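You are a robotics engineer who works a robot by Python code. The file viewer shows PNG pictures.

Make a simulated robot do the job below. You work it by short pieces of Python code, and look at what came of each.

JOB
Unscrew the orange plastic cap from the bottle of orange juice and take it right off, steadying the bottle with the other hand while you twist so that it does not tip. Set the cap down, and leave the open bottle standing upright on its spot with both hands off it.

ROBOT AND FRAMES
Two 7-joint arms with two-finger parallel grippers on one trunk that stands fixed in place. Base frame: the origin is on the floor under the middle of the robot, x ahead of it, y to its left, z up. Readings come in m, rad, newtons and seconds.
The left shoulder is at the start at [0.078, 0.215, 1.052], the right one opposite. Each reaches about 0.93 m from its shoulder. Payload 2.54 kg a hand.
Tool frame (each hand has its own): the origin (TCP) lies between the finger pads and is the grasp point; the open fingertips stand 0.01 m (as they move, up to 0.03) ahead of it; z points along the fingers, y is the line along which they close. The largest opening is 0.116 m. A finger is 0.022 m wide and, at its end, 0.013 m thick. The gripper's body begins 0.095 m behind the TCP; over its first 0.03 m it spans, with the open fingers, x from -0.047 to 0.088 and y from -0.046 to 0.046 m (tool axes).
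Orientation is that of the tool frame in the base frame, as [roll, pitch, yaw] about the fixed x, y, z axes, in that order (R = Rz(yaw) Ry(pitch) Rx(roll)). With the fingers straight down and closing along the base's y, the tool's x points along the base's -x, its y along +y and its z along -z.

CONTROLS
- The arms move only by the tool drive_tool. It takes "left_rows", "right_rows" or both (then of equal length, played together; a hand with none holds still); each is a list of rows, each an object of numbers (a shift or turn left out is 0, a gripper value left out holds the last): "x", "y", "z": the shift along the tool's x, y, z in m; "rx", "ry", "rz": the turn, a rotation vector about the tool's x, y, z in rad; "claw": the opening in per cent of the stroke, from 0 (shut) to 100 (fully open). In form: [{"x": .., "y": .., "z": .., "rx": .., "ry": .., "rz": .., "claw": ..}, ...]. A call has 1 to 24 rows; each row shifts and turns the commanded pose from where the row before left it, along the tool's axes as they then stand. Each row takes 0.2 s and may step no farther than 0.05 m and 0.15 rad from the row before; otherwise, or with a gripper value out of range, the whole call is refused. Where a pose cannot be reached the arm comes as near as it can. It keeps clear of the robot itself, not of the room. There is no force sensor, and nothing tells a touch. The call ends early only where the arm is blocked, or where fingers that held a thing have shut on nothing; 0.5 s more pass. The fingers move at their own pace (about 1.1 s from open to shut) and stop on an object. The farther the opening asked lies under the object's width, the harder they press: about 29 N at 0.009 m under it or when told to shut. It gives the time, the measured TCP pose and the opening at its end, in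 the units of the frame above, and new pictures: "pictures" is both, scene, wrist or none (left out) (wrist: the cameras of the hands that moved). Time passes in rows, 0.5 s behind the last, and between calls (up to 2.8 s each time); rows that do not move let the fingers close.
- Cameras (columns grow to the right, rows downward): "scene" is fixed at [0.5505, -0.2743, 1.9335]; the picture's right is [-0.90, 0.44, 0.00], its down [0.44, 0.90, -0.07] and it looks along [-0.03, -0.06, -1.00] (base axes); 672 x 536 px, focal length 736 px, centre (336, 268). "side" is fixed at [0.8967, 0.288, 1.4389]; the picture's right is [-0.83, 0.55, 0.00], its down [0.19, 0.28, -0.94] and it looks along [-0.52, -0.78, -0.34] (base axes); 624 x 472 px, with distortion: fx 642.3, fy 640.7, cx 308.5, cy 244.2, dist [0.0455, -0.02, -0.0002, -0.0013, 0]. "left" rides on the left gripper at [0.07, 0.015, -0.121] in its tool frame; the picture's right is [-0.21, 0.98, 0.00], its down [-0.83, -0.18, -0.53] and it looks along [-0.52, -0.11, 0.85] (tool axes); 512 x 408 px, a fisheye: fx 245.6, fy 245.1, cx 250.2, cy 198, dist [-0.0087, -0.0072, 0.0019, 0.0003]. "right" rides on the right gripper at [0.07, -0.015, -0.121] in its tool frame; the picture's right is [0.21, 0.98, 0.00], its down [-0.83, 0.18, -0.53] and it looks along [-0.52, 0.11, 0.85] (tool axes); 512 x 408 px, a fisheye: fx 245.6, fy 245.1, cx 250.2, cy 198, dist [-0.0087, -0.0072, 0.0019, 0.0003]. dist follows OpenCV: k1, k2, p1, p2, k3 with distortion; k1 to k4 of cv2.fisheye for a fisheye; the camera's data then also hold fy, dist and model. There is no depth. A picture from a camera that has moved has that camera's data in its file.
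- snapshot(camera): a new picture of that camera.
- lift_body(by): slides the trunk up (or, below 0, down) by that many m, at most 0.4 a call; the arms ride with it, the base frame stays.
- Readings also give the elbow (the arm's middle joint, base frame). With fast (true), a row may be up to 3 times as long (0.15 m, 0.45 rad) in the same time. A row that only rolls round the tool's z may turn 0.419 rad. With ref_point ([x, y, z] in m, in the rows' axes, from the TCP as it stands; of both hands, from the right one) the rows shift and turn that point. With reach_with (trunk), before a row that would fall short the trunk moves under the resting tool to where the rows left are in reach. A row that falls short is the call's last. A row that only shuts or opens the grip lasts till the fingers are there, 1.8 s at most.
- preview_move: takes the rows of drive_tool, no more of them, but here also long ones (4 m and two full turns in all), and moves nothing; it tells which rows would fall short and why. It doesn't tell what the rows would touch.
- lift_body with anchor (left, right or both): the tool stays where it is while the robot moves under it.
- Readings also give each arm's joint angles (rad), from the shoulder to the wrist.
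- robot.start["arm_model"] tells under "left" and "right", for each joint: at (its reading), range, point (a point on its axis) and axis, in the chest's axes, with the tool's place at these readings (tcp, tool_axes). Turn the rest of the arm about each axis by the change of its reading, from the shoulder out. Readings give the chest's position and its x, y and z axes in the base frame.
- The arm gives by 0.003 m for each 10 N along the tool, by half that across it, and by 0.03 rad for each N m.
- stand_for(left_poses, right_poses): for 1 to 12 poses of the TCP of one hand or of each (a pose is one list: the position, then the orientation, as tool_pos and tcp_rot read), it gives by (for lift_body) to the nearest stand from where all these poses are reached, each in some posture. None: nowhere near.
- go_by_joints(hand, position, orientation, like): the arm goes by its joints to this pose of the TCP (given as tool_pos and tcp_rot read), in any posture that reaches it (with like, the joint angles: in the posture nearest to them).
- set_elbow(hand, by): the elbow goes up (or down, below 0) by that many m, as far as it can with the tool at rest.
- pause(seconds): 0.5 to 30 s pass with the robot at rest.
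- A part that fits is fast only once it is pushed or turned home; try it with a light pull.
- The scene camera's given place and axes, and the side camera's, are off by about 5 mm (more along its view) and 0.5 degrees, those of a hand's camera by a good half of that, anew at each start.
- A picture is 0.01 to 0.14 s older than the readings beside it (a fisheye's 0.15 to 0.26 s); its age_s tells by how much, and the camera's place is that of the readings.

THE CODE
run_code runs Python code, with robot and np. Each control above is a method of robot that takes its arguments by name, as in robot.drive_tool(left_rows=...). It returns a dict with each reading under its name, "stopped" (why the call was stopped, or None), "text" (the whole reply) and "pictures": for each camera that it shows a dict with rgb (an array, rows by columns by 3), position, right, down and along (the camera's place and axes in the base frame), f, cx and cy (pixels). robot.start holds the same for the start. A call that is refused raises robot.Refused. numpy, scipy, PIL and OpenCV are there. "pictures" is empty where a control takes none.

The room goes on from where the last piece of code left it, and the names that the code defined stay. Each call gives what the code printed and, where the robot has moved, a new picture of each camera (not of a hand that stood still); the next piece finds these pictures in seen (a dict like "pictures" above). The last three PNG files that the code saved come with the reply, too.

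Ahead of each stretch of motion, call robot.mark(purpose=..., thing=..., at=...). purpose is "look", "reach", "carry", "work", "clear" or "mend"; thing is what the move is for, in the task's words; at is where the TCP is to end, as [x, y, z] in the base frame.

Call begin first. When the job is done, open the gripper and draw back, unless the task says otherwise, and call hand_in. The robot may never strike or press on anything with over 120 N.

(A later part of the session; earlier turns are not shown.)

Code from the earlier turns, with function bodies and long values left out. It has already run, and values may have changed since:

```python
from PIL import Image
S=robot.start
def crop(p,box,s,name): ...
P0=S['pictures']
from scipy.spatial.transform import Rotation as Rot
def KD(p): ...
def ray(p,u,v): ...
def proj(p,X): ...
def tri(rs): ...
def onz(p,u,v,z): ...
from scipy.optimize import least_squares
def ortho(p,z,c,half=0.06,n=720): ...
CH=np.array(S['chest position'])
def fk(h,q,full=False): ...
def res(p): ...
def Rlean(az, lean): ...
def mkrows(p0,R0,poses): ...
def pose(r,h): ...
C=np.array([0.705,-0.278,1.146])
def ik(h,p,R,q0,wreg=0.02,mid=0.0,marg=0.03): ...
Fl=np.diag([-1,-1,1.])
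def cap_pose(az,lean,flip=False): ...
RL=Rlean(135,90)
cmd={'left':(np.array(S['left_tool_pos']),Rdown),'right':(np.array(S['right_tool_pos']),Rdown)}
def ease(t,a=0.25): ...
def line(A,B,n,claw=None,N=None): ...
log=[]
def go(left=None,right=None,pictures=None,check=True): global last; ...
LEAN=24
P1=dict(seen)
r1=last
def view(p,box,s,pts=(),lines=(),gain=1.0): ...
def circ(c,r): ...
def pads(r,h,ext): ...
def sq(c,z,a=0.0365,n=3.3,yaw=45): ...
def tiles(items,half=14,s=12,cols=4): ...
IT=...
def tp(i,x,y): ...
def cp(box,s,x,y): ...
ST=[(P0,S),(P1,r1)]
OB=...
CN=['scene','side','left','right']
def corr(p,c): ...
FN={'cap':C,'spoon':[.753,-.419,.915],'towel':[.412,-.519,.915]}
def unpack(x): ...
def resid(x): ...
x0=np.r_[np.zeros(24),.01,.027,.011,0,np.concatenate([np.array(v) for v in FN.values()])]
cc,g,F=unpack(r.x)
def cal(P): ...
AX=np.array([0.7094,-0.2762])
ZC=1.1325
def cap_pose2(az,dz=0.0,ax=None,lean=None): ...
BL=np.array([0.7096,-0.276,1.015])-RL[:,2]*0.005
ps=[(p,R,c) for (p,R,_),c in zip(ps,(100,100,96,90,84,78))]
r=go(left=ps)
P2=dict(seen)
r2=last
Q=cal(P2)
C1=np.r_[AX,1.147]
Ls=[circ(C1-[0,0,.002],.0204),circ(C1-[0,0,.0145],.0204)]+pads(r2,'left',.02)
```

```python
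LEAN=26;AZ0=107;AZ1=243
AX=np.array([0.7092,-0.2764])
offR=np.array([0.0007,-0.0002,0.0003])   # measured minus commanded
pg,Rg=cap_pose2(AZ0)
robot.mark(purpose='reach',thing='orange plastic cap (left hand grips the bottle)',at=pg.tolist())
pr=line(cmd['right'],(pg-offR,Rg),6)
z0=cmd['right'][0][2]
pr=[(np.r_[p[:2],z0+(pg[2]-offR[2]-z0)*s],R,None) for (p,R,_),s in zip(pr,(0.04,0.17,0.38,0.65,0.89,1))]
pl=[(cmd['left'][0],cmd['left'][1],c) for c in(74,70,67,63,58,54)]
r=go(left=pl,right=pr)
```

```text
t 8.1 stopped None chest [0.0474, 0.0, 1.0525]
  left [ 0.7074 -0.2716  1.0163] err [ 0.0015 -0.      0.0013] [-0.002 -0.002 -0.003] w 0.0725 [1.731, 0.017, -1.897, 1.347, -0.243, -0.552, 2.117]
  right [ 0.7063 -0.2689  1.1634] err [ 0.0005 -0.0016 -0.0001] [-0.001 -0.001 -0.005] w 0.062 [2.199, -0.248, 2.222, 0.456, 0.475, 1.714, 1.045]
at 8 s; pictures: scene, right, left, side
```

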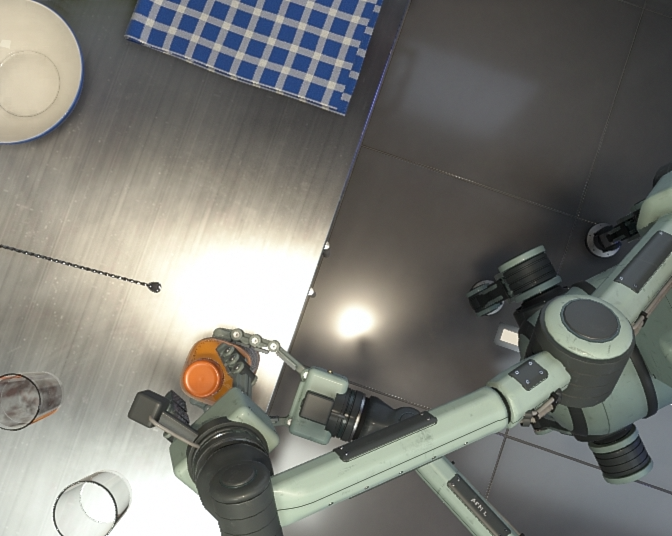

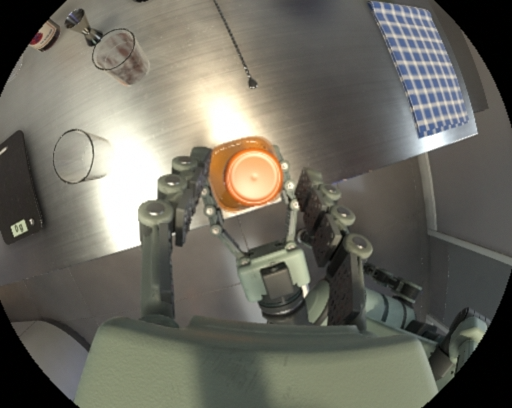

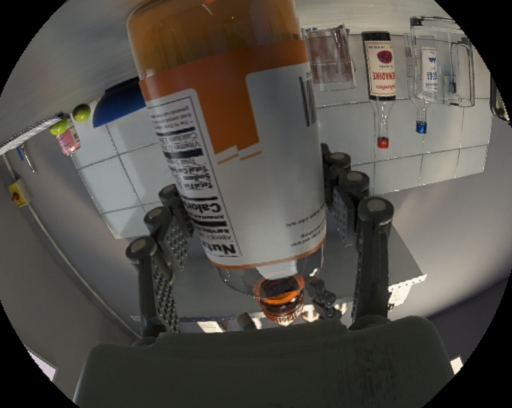

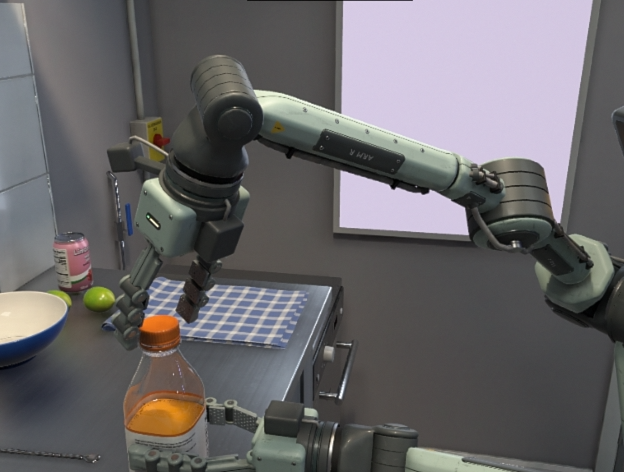

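```python
P3=dict(seen);r3=last
def show(P,r,ext,dz=0):
    Q=cal(P);C1=np.r_[AX,1.147+dz]
    Ls=[circ(C1-[0,0,.002],.0204),circ(C1-[0,0,.0145],.0204)]+pads(r,'right',ext)
    view(Q['right'],(185,125,325,235),7,pts=[C1],lines=Ls,gain=1.2).save('a.png')
    a=view(Q['side'],(115,290,205,380),8,lines=Ls,gain=1.3);b=view(Q['side'],(115,290,205,380),8,gain=1.3)
    Image.fromarray(np.hstack([np.array(a),np.array(b)])).save('b.png')
    return Q
Q=show(P3,r3,.027)
```

```text
at 8 s; pictures: a.png, b.png
```

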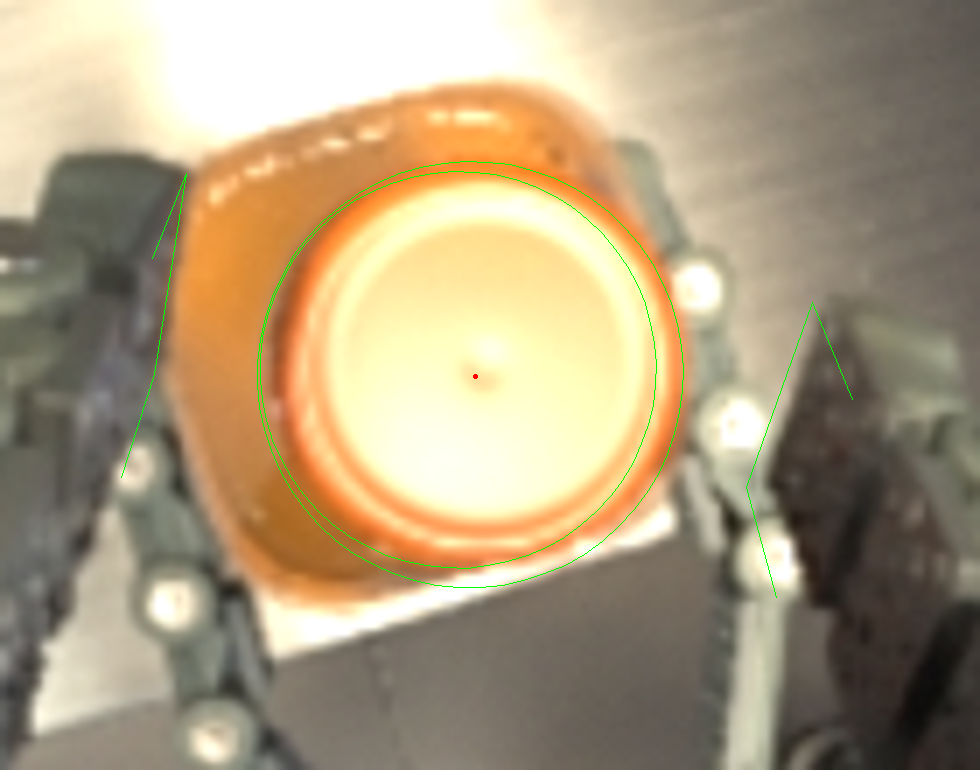

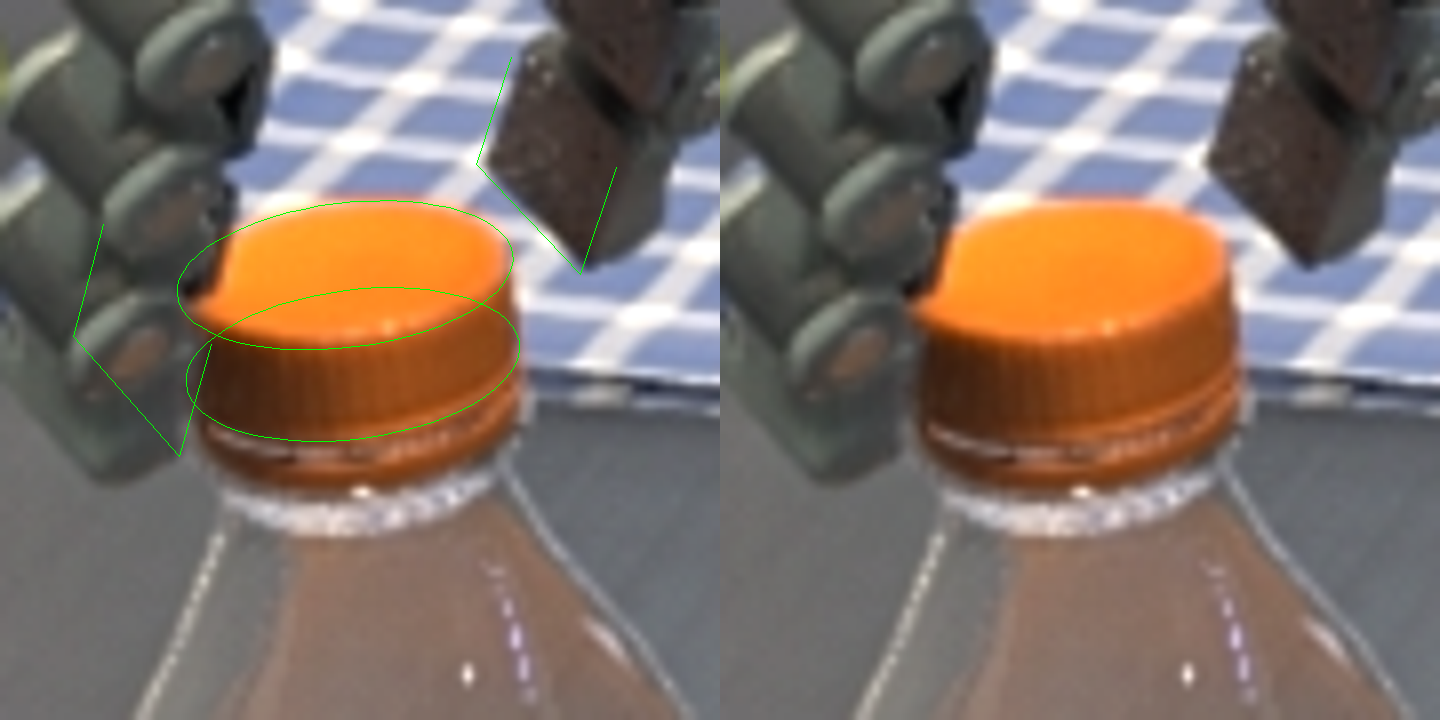

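```python
AX=np.array([0.7089,-0.2765]); AXC=np.array([0.7083,-0.2761])
def arc(a0,a1,dz0,dz1,n,claws=None,a=0.2):
    out=[]
    for i in range(1,n+1):
        s=ease(i/n,a);p,R=cap_pose2(a0+(a1-a0)*s,dz0+(dz1-dz0)*s,AXC)
        out.append((p,R,claws[i-1] if claws else None))
    return out
DZ=-0.0003
tw=arc(AZ0,AZ1,DZ,DZ+0.0013,22)
print(robot.preview_move(right_rows=mkrows(*cmd['right'],tw))['text'])
robot.mark(purpose='reach',thing='orange plastic cap',at=cmd['right'][0].tolist())
r=go(right=[(*cmd['right'],c) for c in(42,32,20)],pictures='both')
Pc=r['pictures']; rc=r
assert 0.034<r['right_grip_width']<0.043
robot.mark(purpose='work',thing='orange plastic cap',at=tw[-1][0].tolist())
r=go(right=tw);DZ+=0.0013
```

```text
every row is in reach
t 10.1 stopped None chest [0.0474, 0.0, 1.0525]
  left [ 0.7074 -0.2716  1.0163] err [ 0.0015 -0.      0.0013] [-0.003 -0.004 -0.002] w 0.0725 [1.731, 0.017, -1.895, 1.347, -0.243, -0.552, 2.117]
  right [ 0.7079 -0.2677  1.1644] err [ 0.0021 -0.0004  0.0009] [-0.001 -0.001 -0.005] w 0.0406 [2.197, -0.244, 2.222, 0.445, 0.475, 1.719, 1.047]
t 14.8 stopped None chest [0.0473, 0.0001, 1.0523]
  left [ 0.7056 -0.274   1.0159] err [-0.0003 -0.0024  0.0009] [ 0.005 -0.005 -0.001] w 0.0725 [1.737, 0.016, -1.901, 1.347, -0.236, -0.552, 2.11]
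  right [ 0.7044 -0.2829  1.1653] err [0.0003 0.0015 0.0005] [ 0.004 -0.003  0.006] w 0.0406 [2.222, 0.086, 2.3, 0.421, 1.108, 1.838, -1.377]
at 15 s; pictures: scene, right, left, side
```

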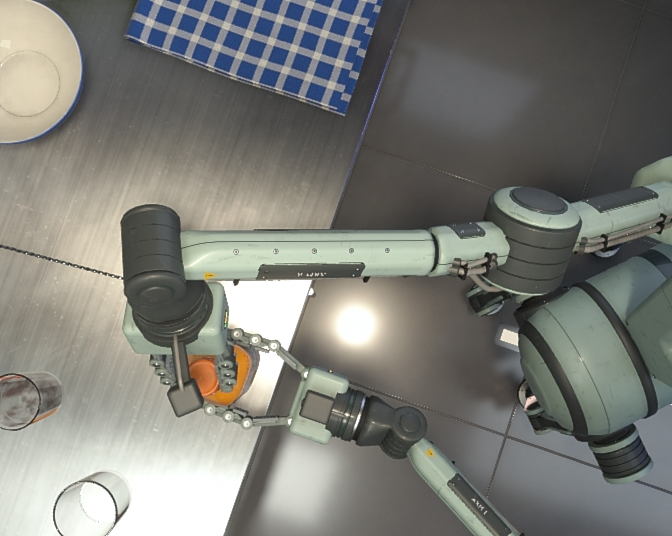

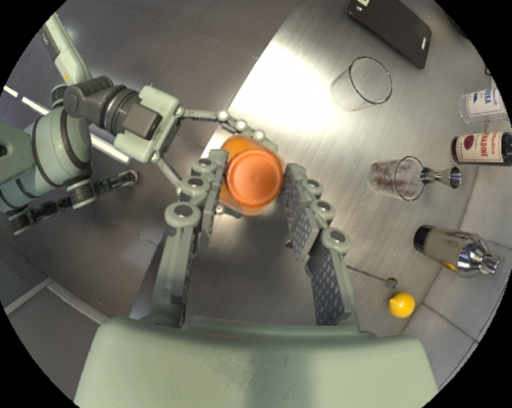

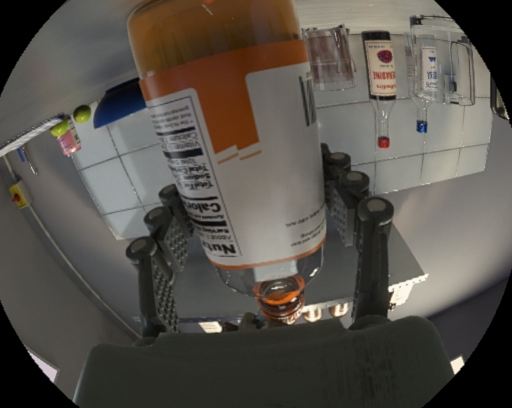

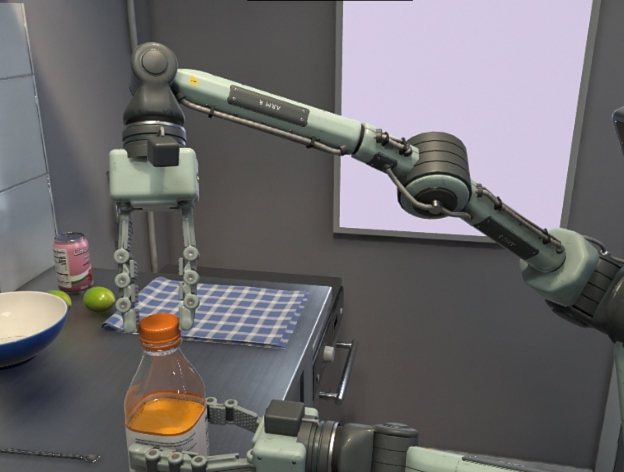

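```python
P4=dict(seen);r4=last
Q=show(P4,r4,.029)
P4['left']=robot.snapshot(camera='left')['pictures']['left']
Image.fromarray(np.hstack([np.array(view(P['left'],(190,200,350,340),4,gain=1.6)) for P in(P3,P4)])).save('c.png')
```

```text
at 15 s; pictures: a.png, b.png, c.png
```

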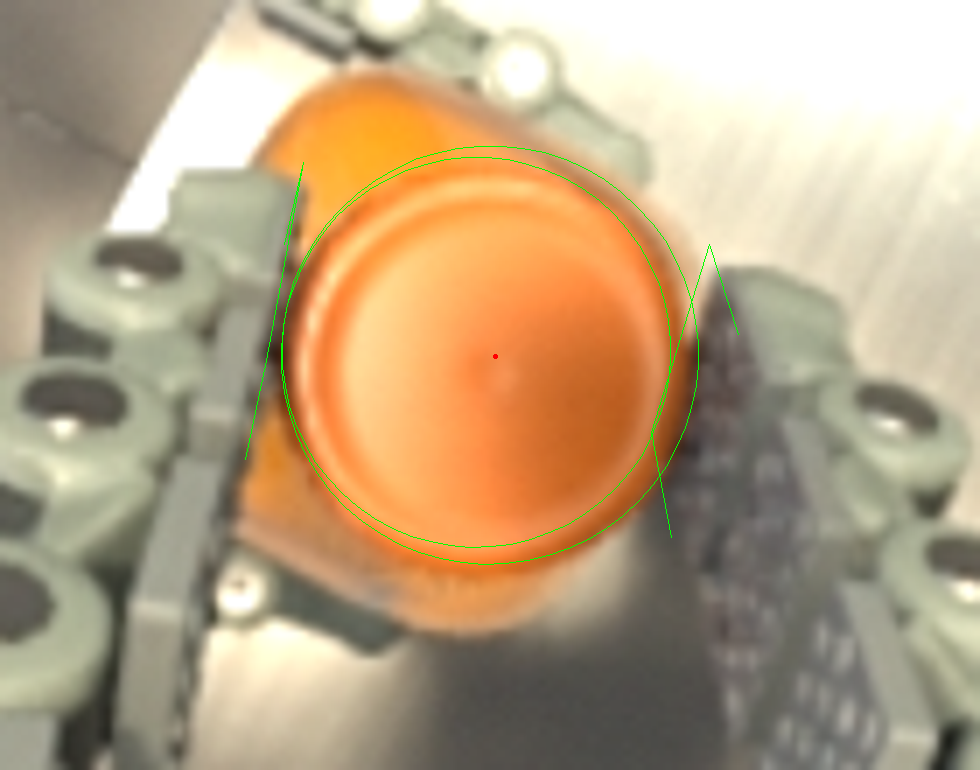

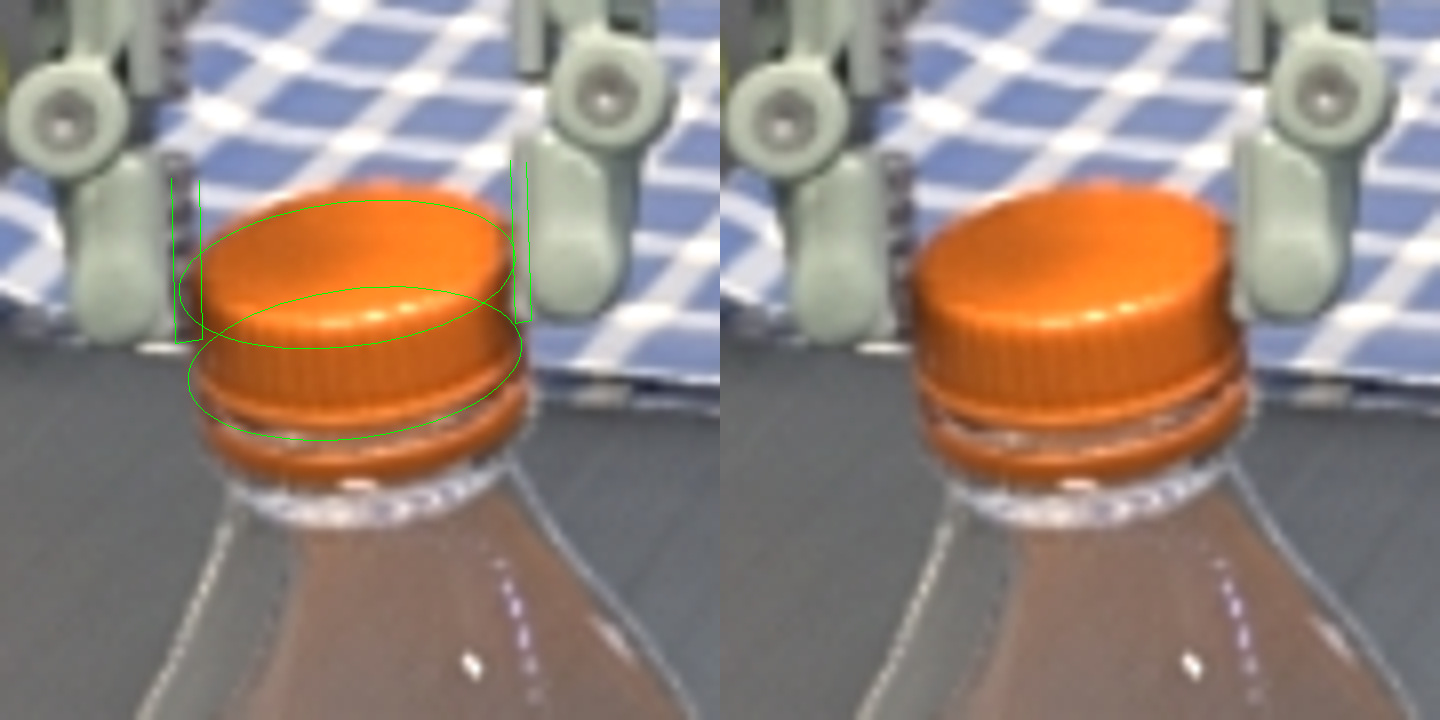

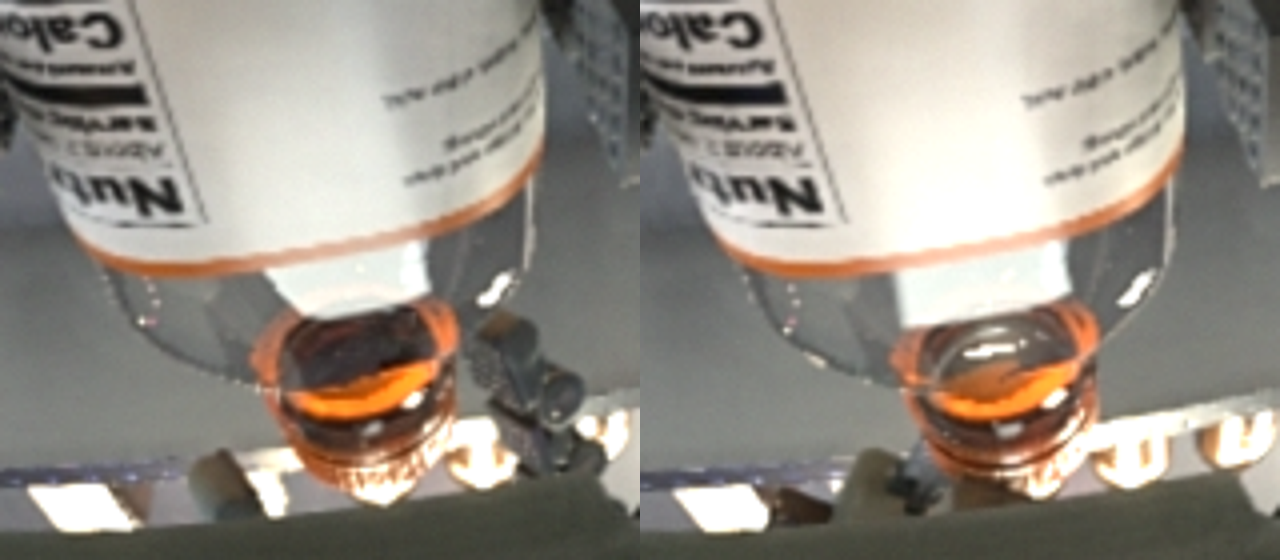

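```python
AXC=np.array([0.7085,-0.2760])
def stroke(rise=0.0013):
    global DZ
    bk=arc(AZ1,AZ0,DZ,DZ,20,a=0.18)
    robot.mark(purpose='reach',thing='orange plastic cap',at=bk[-1][0].tolist())
    rb=go(right=[(*cmd['right'],48)]+bk,pictures='both')
    Pb=dict(rb['pictures'])
    r=go(right=[(*cmd['right'],c) for c in(34,20)])
    assert 0.036<r['right_grip_width']<0.043
    tw=arc(AZ0,AZ1,DZ,DZ+rise,21)
    robot.mark(purpose='work',thing='orange plastic cap',at=tw[-1][0].tolist())
    r=go(right=tw);DZ+=rise
    return Pb,rb
Pb,rb=stroke()
```

```text
t 20.1 stopped None chest [0.0474, -0.0002, 1.052]
  left [ 0.7057 -0.2725  1.016 ] err [-0.0002 -0.0009  0.001 ] [-0.    -0.001 -0.002] w 0.0725 [1.735, 0.017, -1.897, 1.347, -0.237, -0.55, 2.114]
  right [ 0.7055 -0.2681  1.1653] err [-0.0003 -0.001   0.0005] [ 0.001  0.005 -0.001] w 0.0553 [2.178, -0.251, 2.108, 0.436, 0.579, 1.742, 1.023]
t 21.9 stopped None chest [0.0472, 0.0001, 1.0521]
  left [ 0.7053 -0.2725  1.0161] err [-0.0006 -0.0009  0.0011] [-0.    -0.003 -0.001] w 0.0725 [1.733, 0.017, -1.897, 1.347, -0.241, -0.552, 2.114]
  right [ 0.7049 -0.2682  1.1651] err [-0.0009 -0.0011  0.0003] [ 0.     0.002 -0.001] w 0.0399 [2.18, -0.258, 2.108, 0.445, 0.581, 1.735, 1.021]
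t 26.2 stopped None chest [0.0471, 0.0002, 1.0528]
  left [ 0.7054 -0.2728  1.0161] err [-0.0005 -0.0012  0.0011] [ 0.005 -0.002 -0.002] w 0.0725 [1.735, 0.016, -1.899, 1.346, -0.232, -0.548, 2.11]
  right [ 0.7052 -0.2839  1.1663] err [0.0009 0.0004 0.0002] [ 0.002 -0.006  0.   ] w 0.0399 [2.22, 0.08, 2.276, 0.422, 1.127, 1.838, -1.377]
at 26 s; pictures: scene, left, side
```

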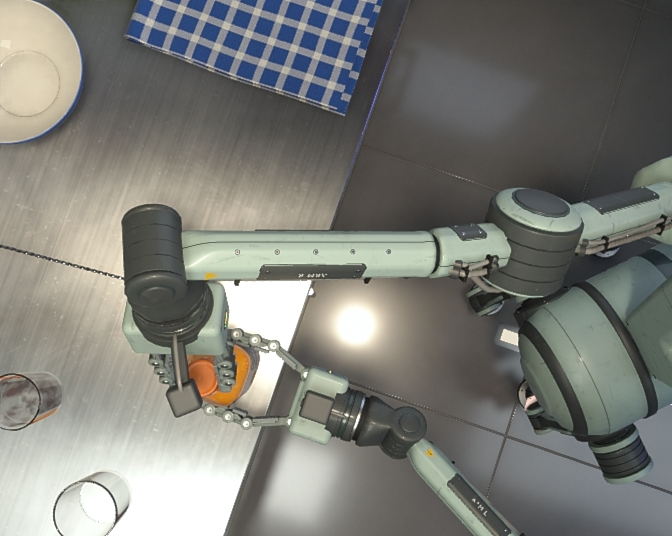

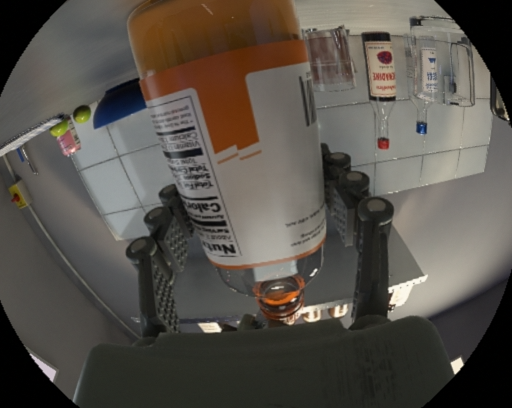

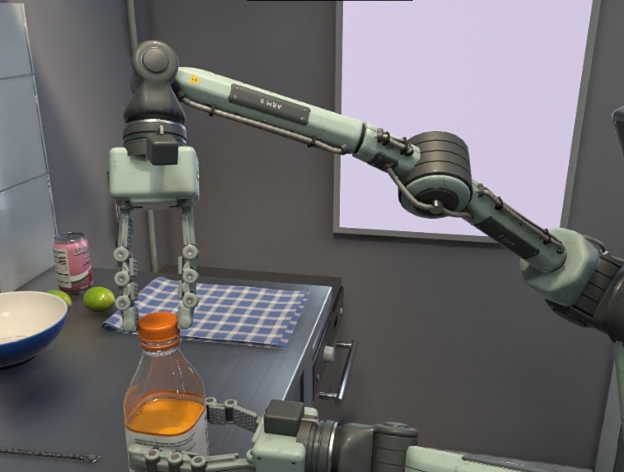

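```python
P5=dict(seen);r5=last
Q=show(P5,r5,.029,0.0026);print(Pb.keys())
Image.fromarray(np.hstack([np.array(view(P['side'],(130,300,190,370),6,gain=1.3)) for P in(P3,P4,Pb,P5) if 'side' in P])).save('c.png')
```

```text
dict_keys(['scene', 'right'])
at 26 s; pictures: a.png, b.png, c.png
```

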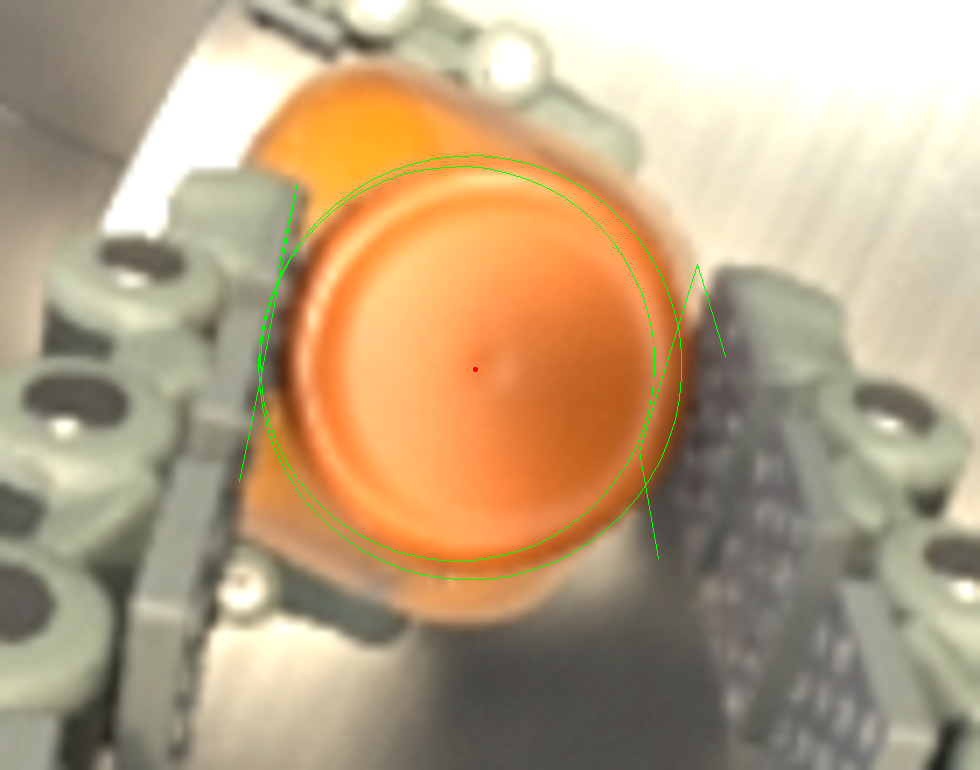

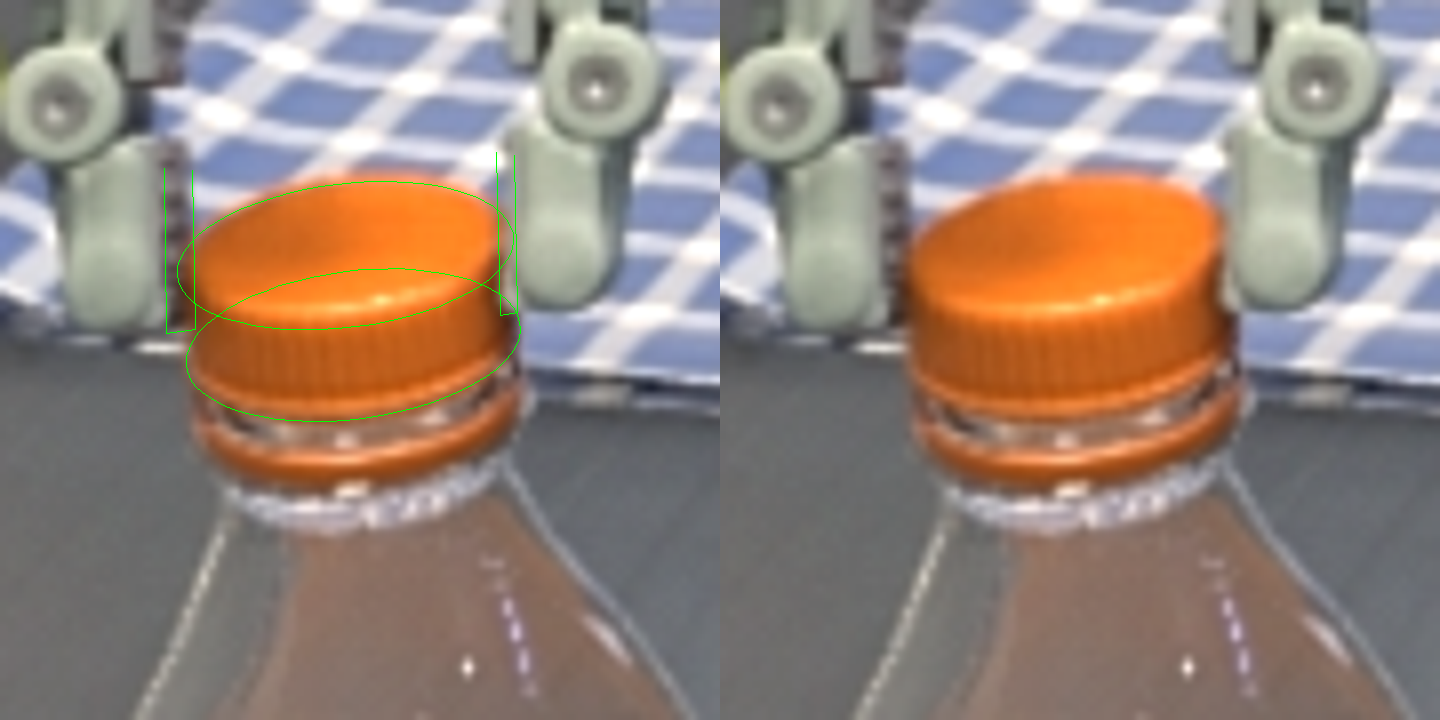

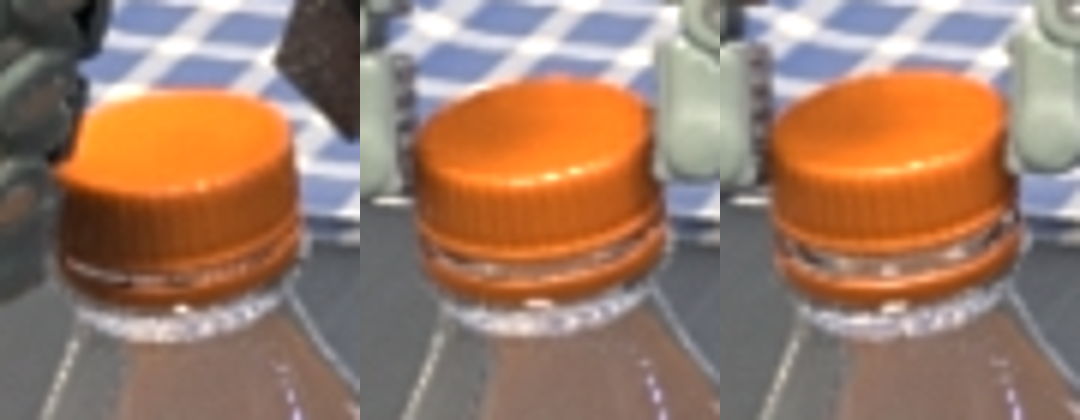

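```python
up=arc(AZ1,AZ1,DZ,DZ+0.003,2)
robot.mark(purpose='work',thing='orange plastic cap',at=up[-1][0].tolist())
r=go(right=up)
P6={k:robot.snapshot(camera=k)['pictures'][k] for k in('side','left','right')}
Image.fromarray(np.hstack([np.array(view(P['side'],(120,295,200,375),8,gain=1.3)) for P in(P5,P6)])).save('c.png')
```

```text
t 26.9 stopped None chest [0.0474, 0.0001, 1.0527]
  left [ 0.7055 -0.2728  1.0161] err [-0.0004 -0.0012  0.0011] [ 0.004 -0.001 -0.002] w 0.0725 [1.735, 0.016, -1.899, 1.346, -0.234, -0.548, 2.11]
  right [ 0.7053 -0.284   1.1667] err [ 0.001   0.0003 -0.0024] [ 0.003 -0.007  0.002] w 0.0399 [2.218, 0.084, 2.278, 0.414, 1.127, 1.841, -1.375]
at 27 s; pictures: scene, side, c.png
```

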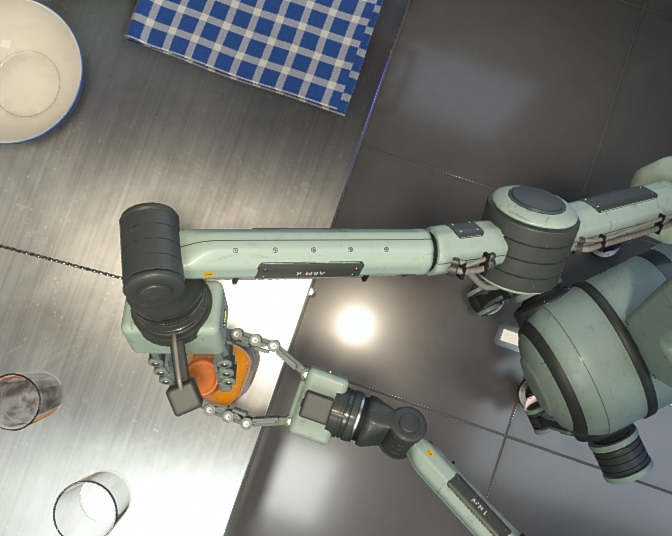

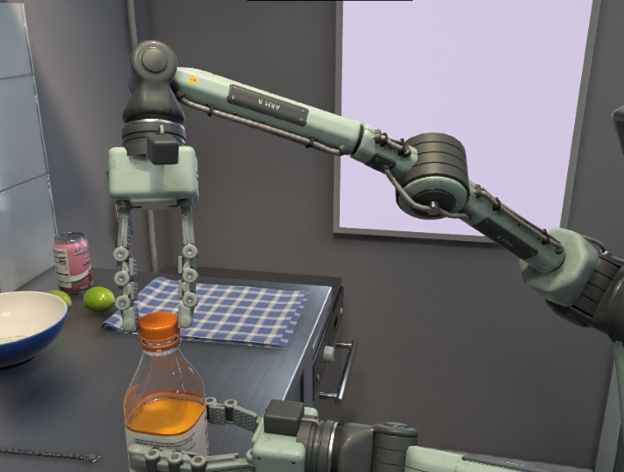

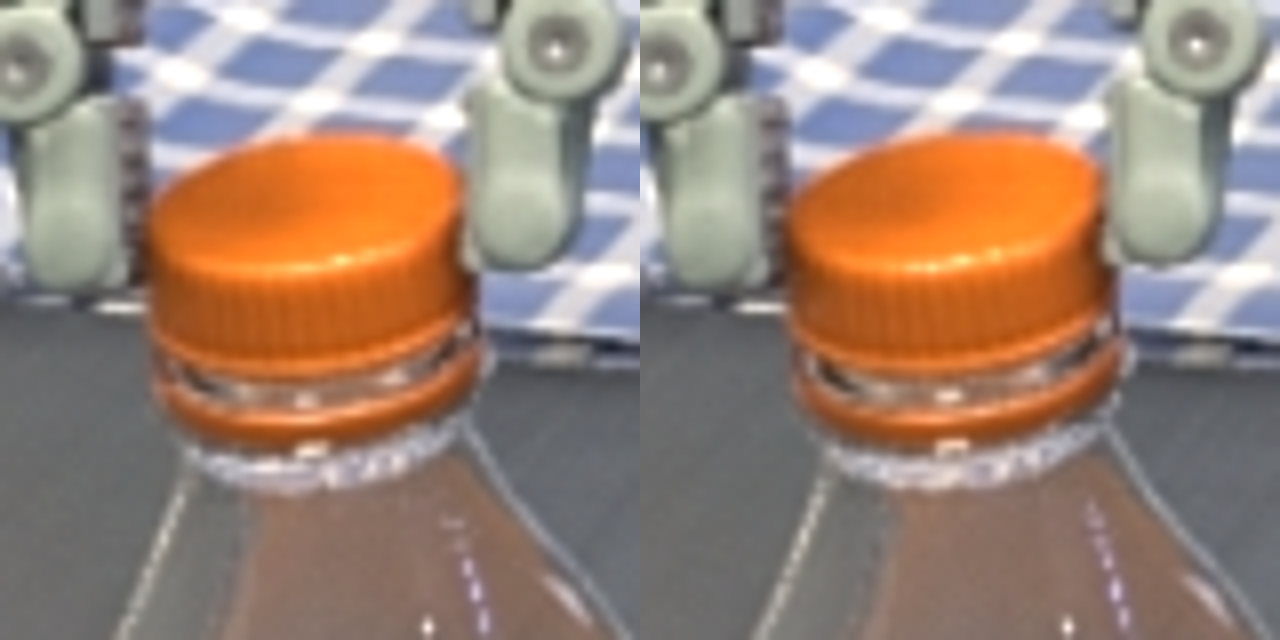

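```python
def stroke(rise=0.0012,pull=0.0028):
    global DZ
    bk=arc(AZ1,AZ0,DZ+pull,DZ,20,a=0.18)
    robot.mark(purpose='reach',thing='orange plastic cap',at=bk[-1][0].tolist())
    rb=go(right=[(*cmd['right'],48)]+bk)
    r=go(right=[(*cmd['right'],c) for c in(34,20)])
    assert 0.036<r['right_grip_width']<0.043
    tw=arc(AZ0,AZ1,DZ,DZ+rise,21)
    tw=[(p+[0,0,pull*np.clip((i-15)/5,0,1)],R,c) for i,(p,R,c) in enumerate(tw)]
    robot.mark(purpose='work',thing='orange plastic cap',at=tw[-1][0].tolist())
    r=go(right=tw);DZ+=rise
    return {k:robot.snapshot(camera=k)['pictures'][k] for k in('side','left','right')}
P7=stroke()
Image.fromarray(np.hstack([np.array(view(P['side'],(120,295,200,375),8,gain=1.3)) for P in(P6,P7)])).save('c.png')
```

```text
t 32.2 stopped None chest [0.0477, -0.0004, 1.0521]
  left [ 0.7058 -0.2725  1.016 ] err [-0.0001 -0.0009  0.001 ] [-0.001  0.    -0.002] w 0.0725 [1.735, 0.017, -1.895, 1.346, -0.234, -0.548, 2.112]
  right [ 0.7061 -0.2693  1.1656] err [ 0.0003 -0.0022 -0.0005] [-0.003  0.     0.004] w 0.0554 [2.183, -0.264, 2.11, 0.459, 0.578, 1.726, 1.012]
t 33.8 stopped None chest [0.0478, -0.0004, 1.0521]
  left [ 0.7057 -0.2725  1.016 ] err [-0.0002 -0.0009  0.001 ] [-0.     0.001  0.   ] w 0.0725 [1.735, 0.017, -1.895, 1.347, -0.236, -0.548, 2.112]
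  right [ 0.707  -0.269   1.1656] err [ 0.0012 -0.0019 -0.0005] [-0.002 -0.003  0.006] w 0.04 [2.183, -0.262, 2.11, 0.457, 0.579, 1.724, 1.014]
t 38.3 stopped None chest [0.0475, -0.0002, 1.0536]
  left [ 0.7067 -0.2727  1.0162] err [ 0.0008 -0.0011  0.0012] [ 0.005 -0.003 -0.002] w 0.0725 [1.737, 0.016, -1.899, 1.346, -0.232, -0.548, 2.108]
  right [ 0.705  -0.2847  1.168 ] err [ 0.0007 -0.0004 -0.0021] [ 0.003 -0.007  0.005] w 0.04 [2.217, 0.096, 2.299, 0.394, 1.112, 1.845, -1.368]
at 38 s; pictures: scene, left, side, c.png
```

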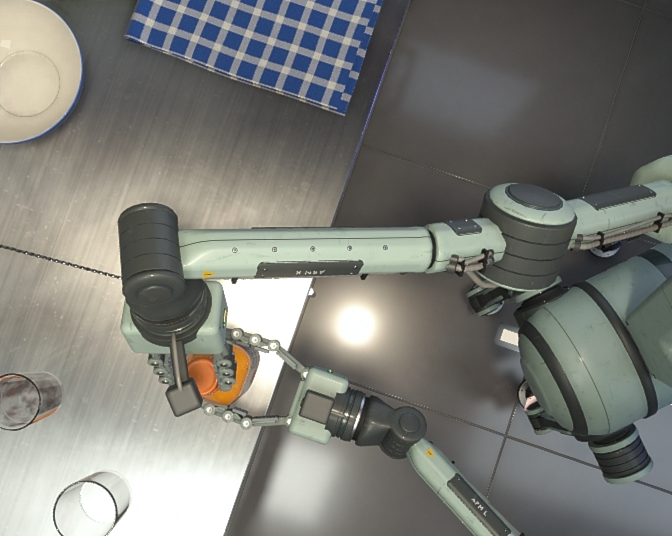

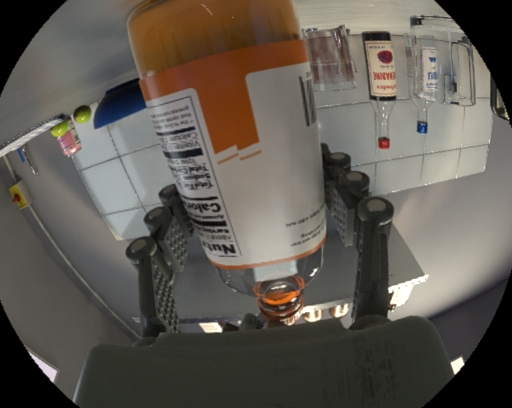

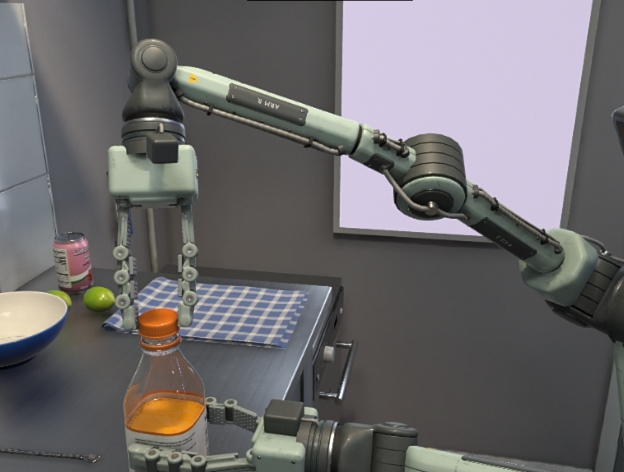

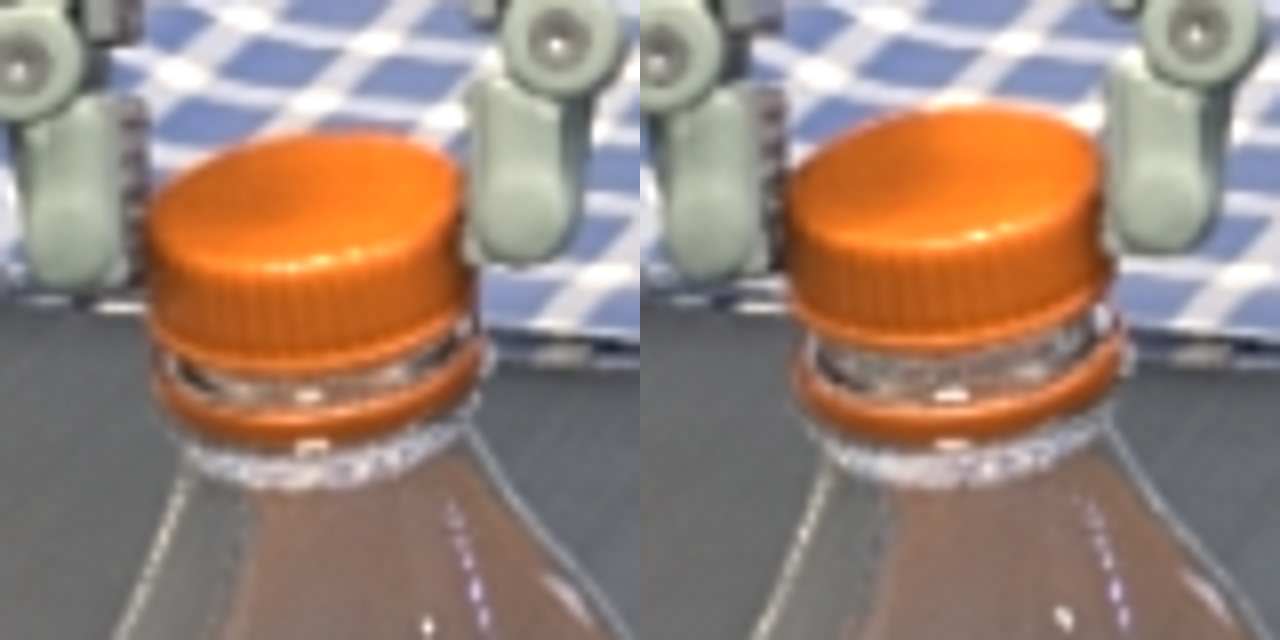

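```python
for r in log[2:]:
    p,R=fk('right',r['right_joint angles']);p=p+np.array(r['chest position'])-CH
    pm,Rm=pose(r,'right'); print(r['clock'],p+R@[-.004,0,.0295],pm+Rm@[-.004,0,.0295])
D0=DZ+0.0028
up=[(*cap_pose2(AZ1,D0+d,AXC,lean=LEAN+l),None) for d,l in((.001,.2),(.0025,.5),(.0035,.7))]
robot.mark(purpose='work',thing='orange plastic cap',at=up[-1][0].tolist())
r=go(right=up)
P8={k:robot.snapshot(camera=k)['pictures'][k] for k in('side','left','right')}
Image.fromarray(np.hstack([np.array(view(P['side'],(120,295,200,375),8,gain=1.3)) for P in(P7,P8)])).save('c.png')
```

```text
8.1 [ 0.7088 -0.277   1.1346] [ 0.709  -0.2779  1.1351]
10.1 [ 0.7092 -0.2766  1.1356] [ 0.7106 -0.2767  1.1361]
14.8 [ 0.7078 -0.275   1.1373] [ 0.7087 -0.2744  1.1371]
20.1 [ 0.7074 -0.2782  1.1375] [ 0.7081 -0.277   1.137 ]
21.9 [ 0.7079 -0.2759  1.1373] [ 0.7076 -0.2771  1.1368]
26.2 [ 0.7083 -0.275   1.1384] [ 0.7096 -0.2755  1.1381]
26.9 [ 0.7086 -0.2753  1.1387] [ 0.7097 -0.2756  1.1385]
32.2 [ 0.7084 -0.2769  1.1367] [ 0.7089 -0.2783  1.1374]
33.8 [ 0.7093 -0.2774  1.1371] [ 0.7099 -0.278   1.1374]
38.3 [ 0.7085 -0.2761  1.1417] [ 0.7094 -0.2763  1.1398]
t 39.4 stopped None chest [0.0474, -0.0003, 1.0536]
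  left [ 0.7068 -0.2724  1.0161] err [ 0.0009 -0.0008  0.0011] [ 0.003 -0.003 -0.003] w 0.0725 [1.733, 0.017, -1.897, 1.346, -0.237, -0.548, 2.11]
  right [ 0.7045 -0.2848  1.1714] err [ 0.0004 -0.0002 -0.0022] [ 0.005 -0.006  0.007] w 0.04 [2.215, 0.105, 2.304, 0.377, 1.119, 1.85, -1.356]
at 39 s; pictures: scene, right, left, side, c.png
```

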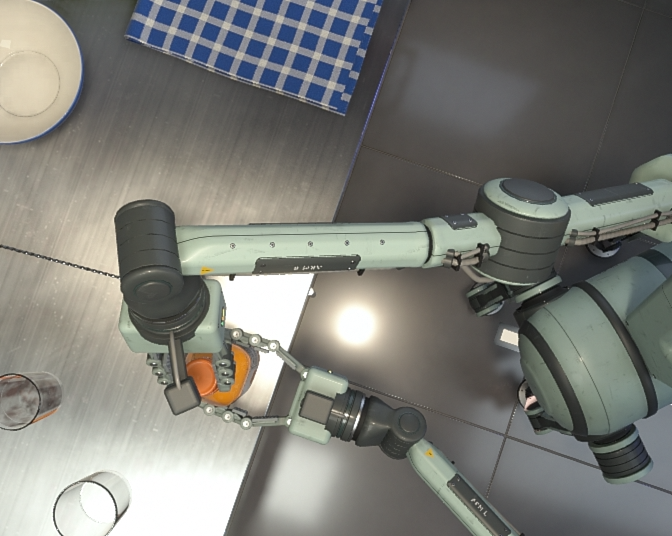

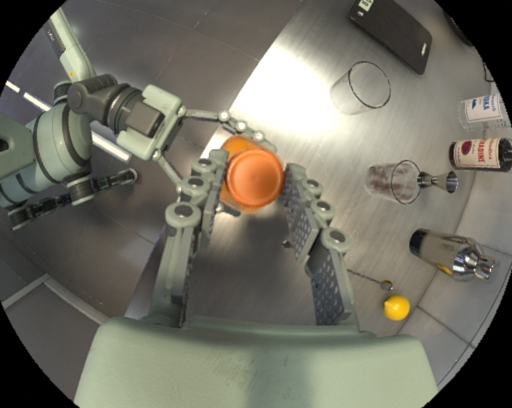

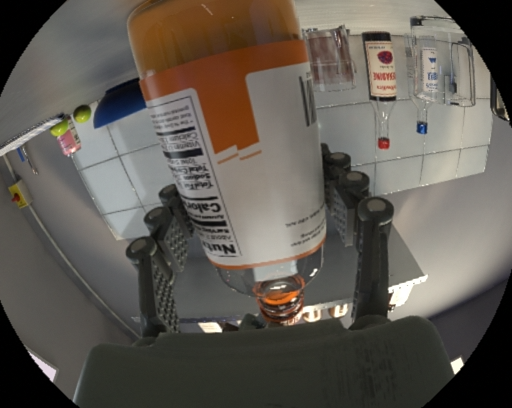

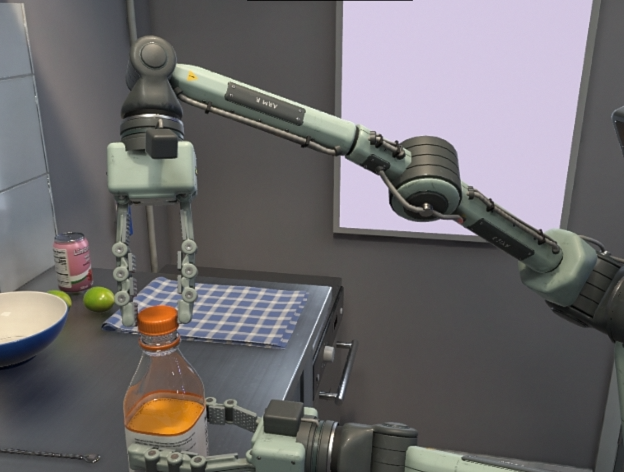

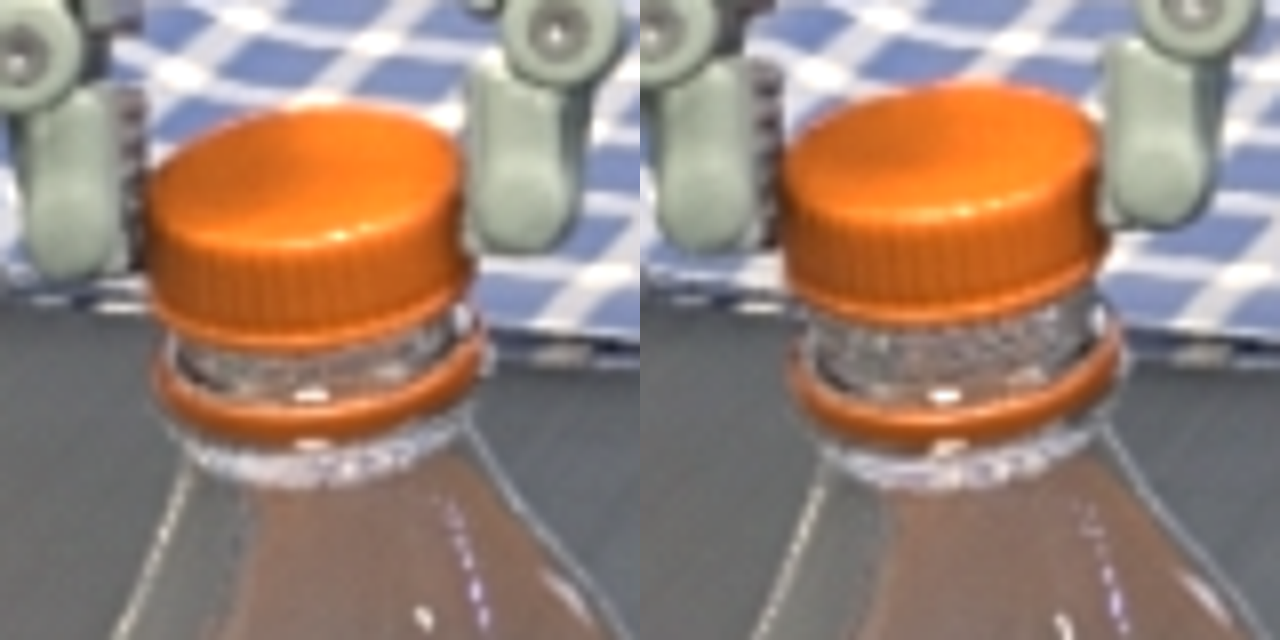

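```python
Q1=cal(P1)
# counter edge line, from the right camera (near overhead), against the left camera's low view
e=[onz(Q1['right'],*cp((170,100),6,x,y),0.909) for x,y in((390,538),(620,468),(1060,326))];print(e)
d=(e[2]-e[0]);d/=np.linalg.norm(d)
Ls=[np.array([np.r_[(e[0]+d*t)[:2],z] for t in np.linspace(-.05,.6,40)]) for z in(0.905,0.909,0.913)]
a=view(Q1['left'],(0,0,200,130),6,lines=Ls,gain=1.4);a.save('a.png')
view(Q1['left'],(0,0,200,130),6,gain=1.4).save('b.png')
D1=D0+0.0035
PD=np.array([0.62,-0.425]);AZD=210;LD=22.5
ps=[(*cap_pose2(AZ1-a,D1+d,AXC,lean=26.7),None) for a,d in((1,.002),(4,.006),(9,.013),(14,.021))]
from scipy.interpolate import PchipInterpolator
zf=0.909-ZC+0.02
W=np.array([[0,0.021],[0.10,0.029],[0.32,0.028],[0.58,0.014],[0.80,-0.014],[0.93,-0.052],[0.99,-0.094],[1,-0.135],[1,-0.170],[1,-0.194],[1,zf]])
for i,(s,dz) in enumerate(W[1:]):
    k=min(1,(i+1)/7)
    ps.append((*cap_pose2(AZ1-14+(AZD-AZ1+14)*min(1,(i+1)/5),dz+D1*(1-k),AXC+(PD-AXC)*s,lean=26.7+(LD-26.7)*k),None))
for row,p in zip(mkrows(*cmd['right'],ps),ps): print(p[0],round(np.linalg.norm([row[k] for k in 'xyz']),3))
print(robot.preview_move(right_rows=mkrows(*cmd['right'],ps+[(ps[-1][0]-[0,0,.02],ps[-1][1])]))['text'])
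```

```text
[array([ 0.6729, -0.2201,  0.909 ]), array([ 0.6218, -0.2691,  0.909 ]), array([ 0.5159, -0.3758,  0.909 ])]
[ 0.704  -0.2845  1.1756] 0.002
[ 0.7035 -0.2843  1.1796] 0.004
[ 0.7028 -0.2838  1.1866] 0.007
[ 0.7021 -0.2833  1.1946] 0.008
[ 0.693  -0.2976  1.2012] 0.018
[ 0.6734 -0.3297  1.1989] 0.038
[ 0.6502 -0.3678  1.1835] 0.047
[ 0.6306 -0.3999  1.1541] 0.048
[ 0.6191 -0.4187  1.1147] 0.045
[ 0.614  -0.4275  1.0714] 0.045
[ 0.6134 -0.4288  1.029 ] 0.042
[ 0.6134 -0.4288  0.994 ] 0.035
[ 0.6134 -0.4288  0.97  ] 0.024
[ 0.6134 -0.4288  0.9605] 0.01
every row is in reach
at 39 s; pictures: scene, side, a.png, b.png
```

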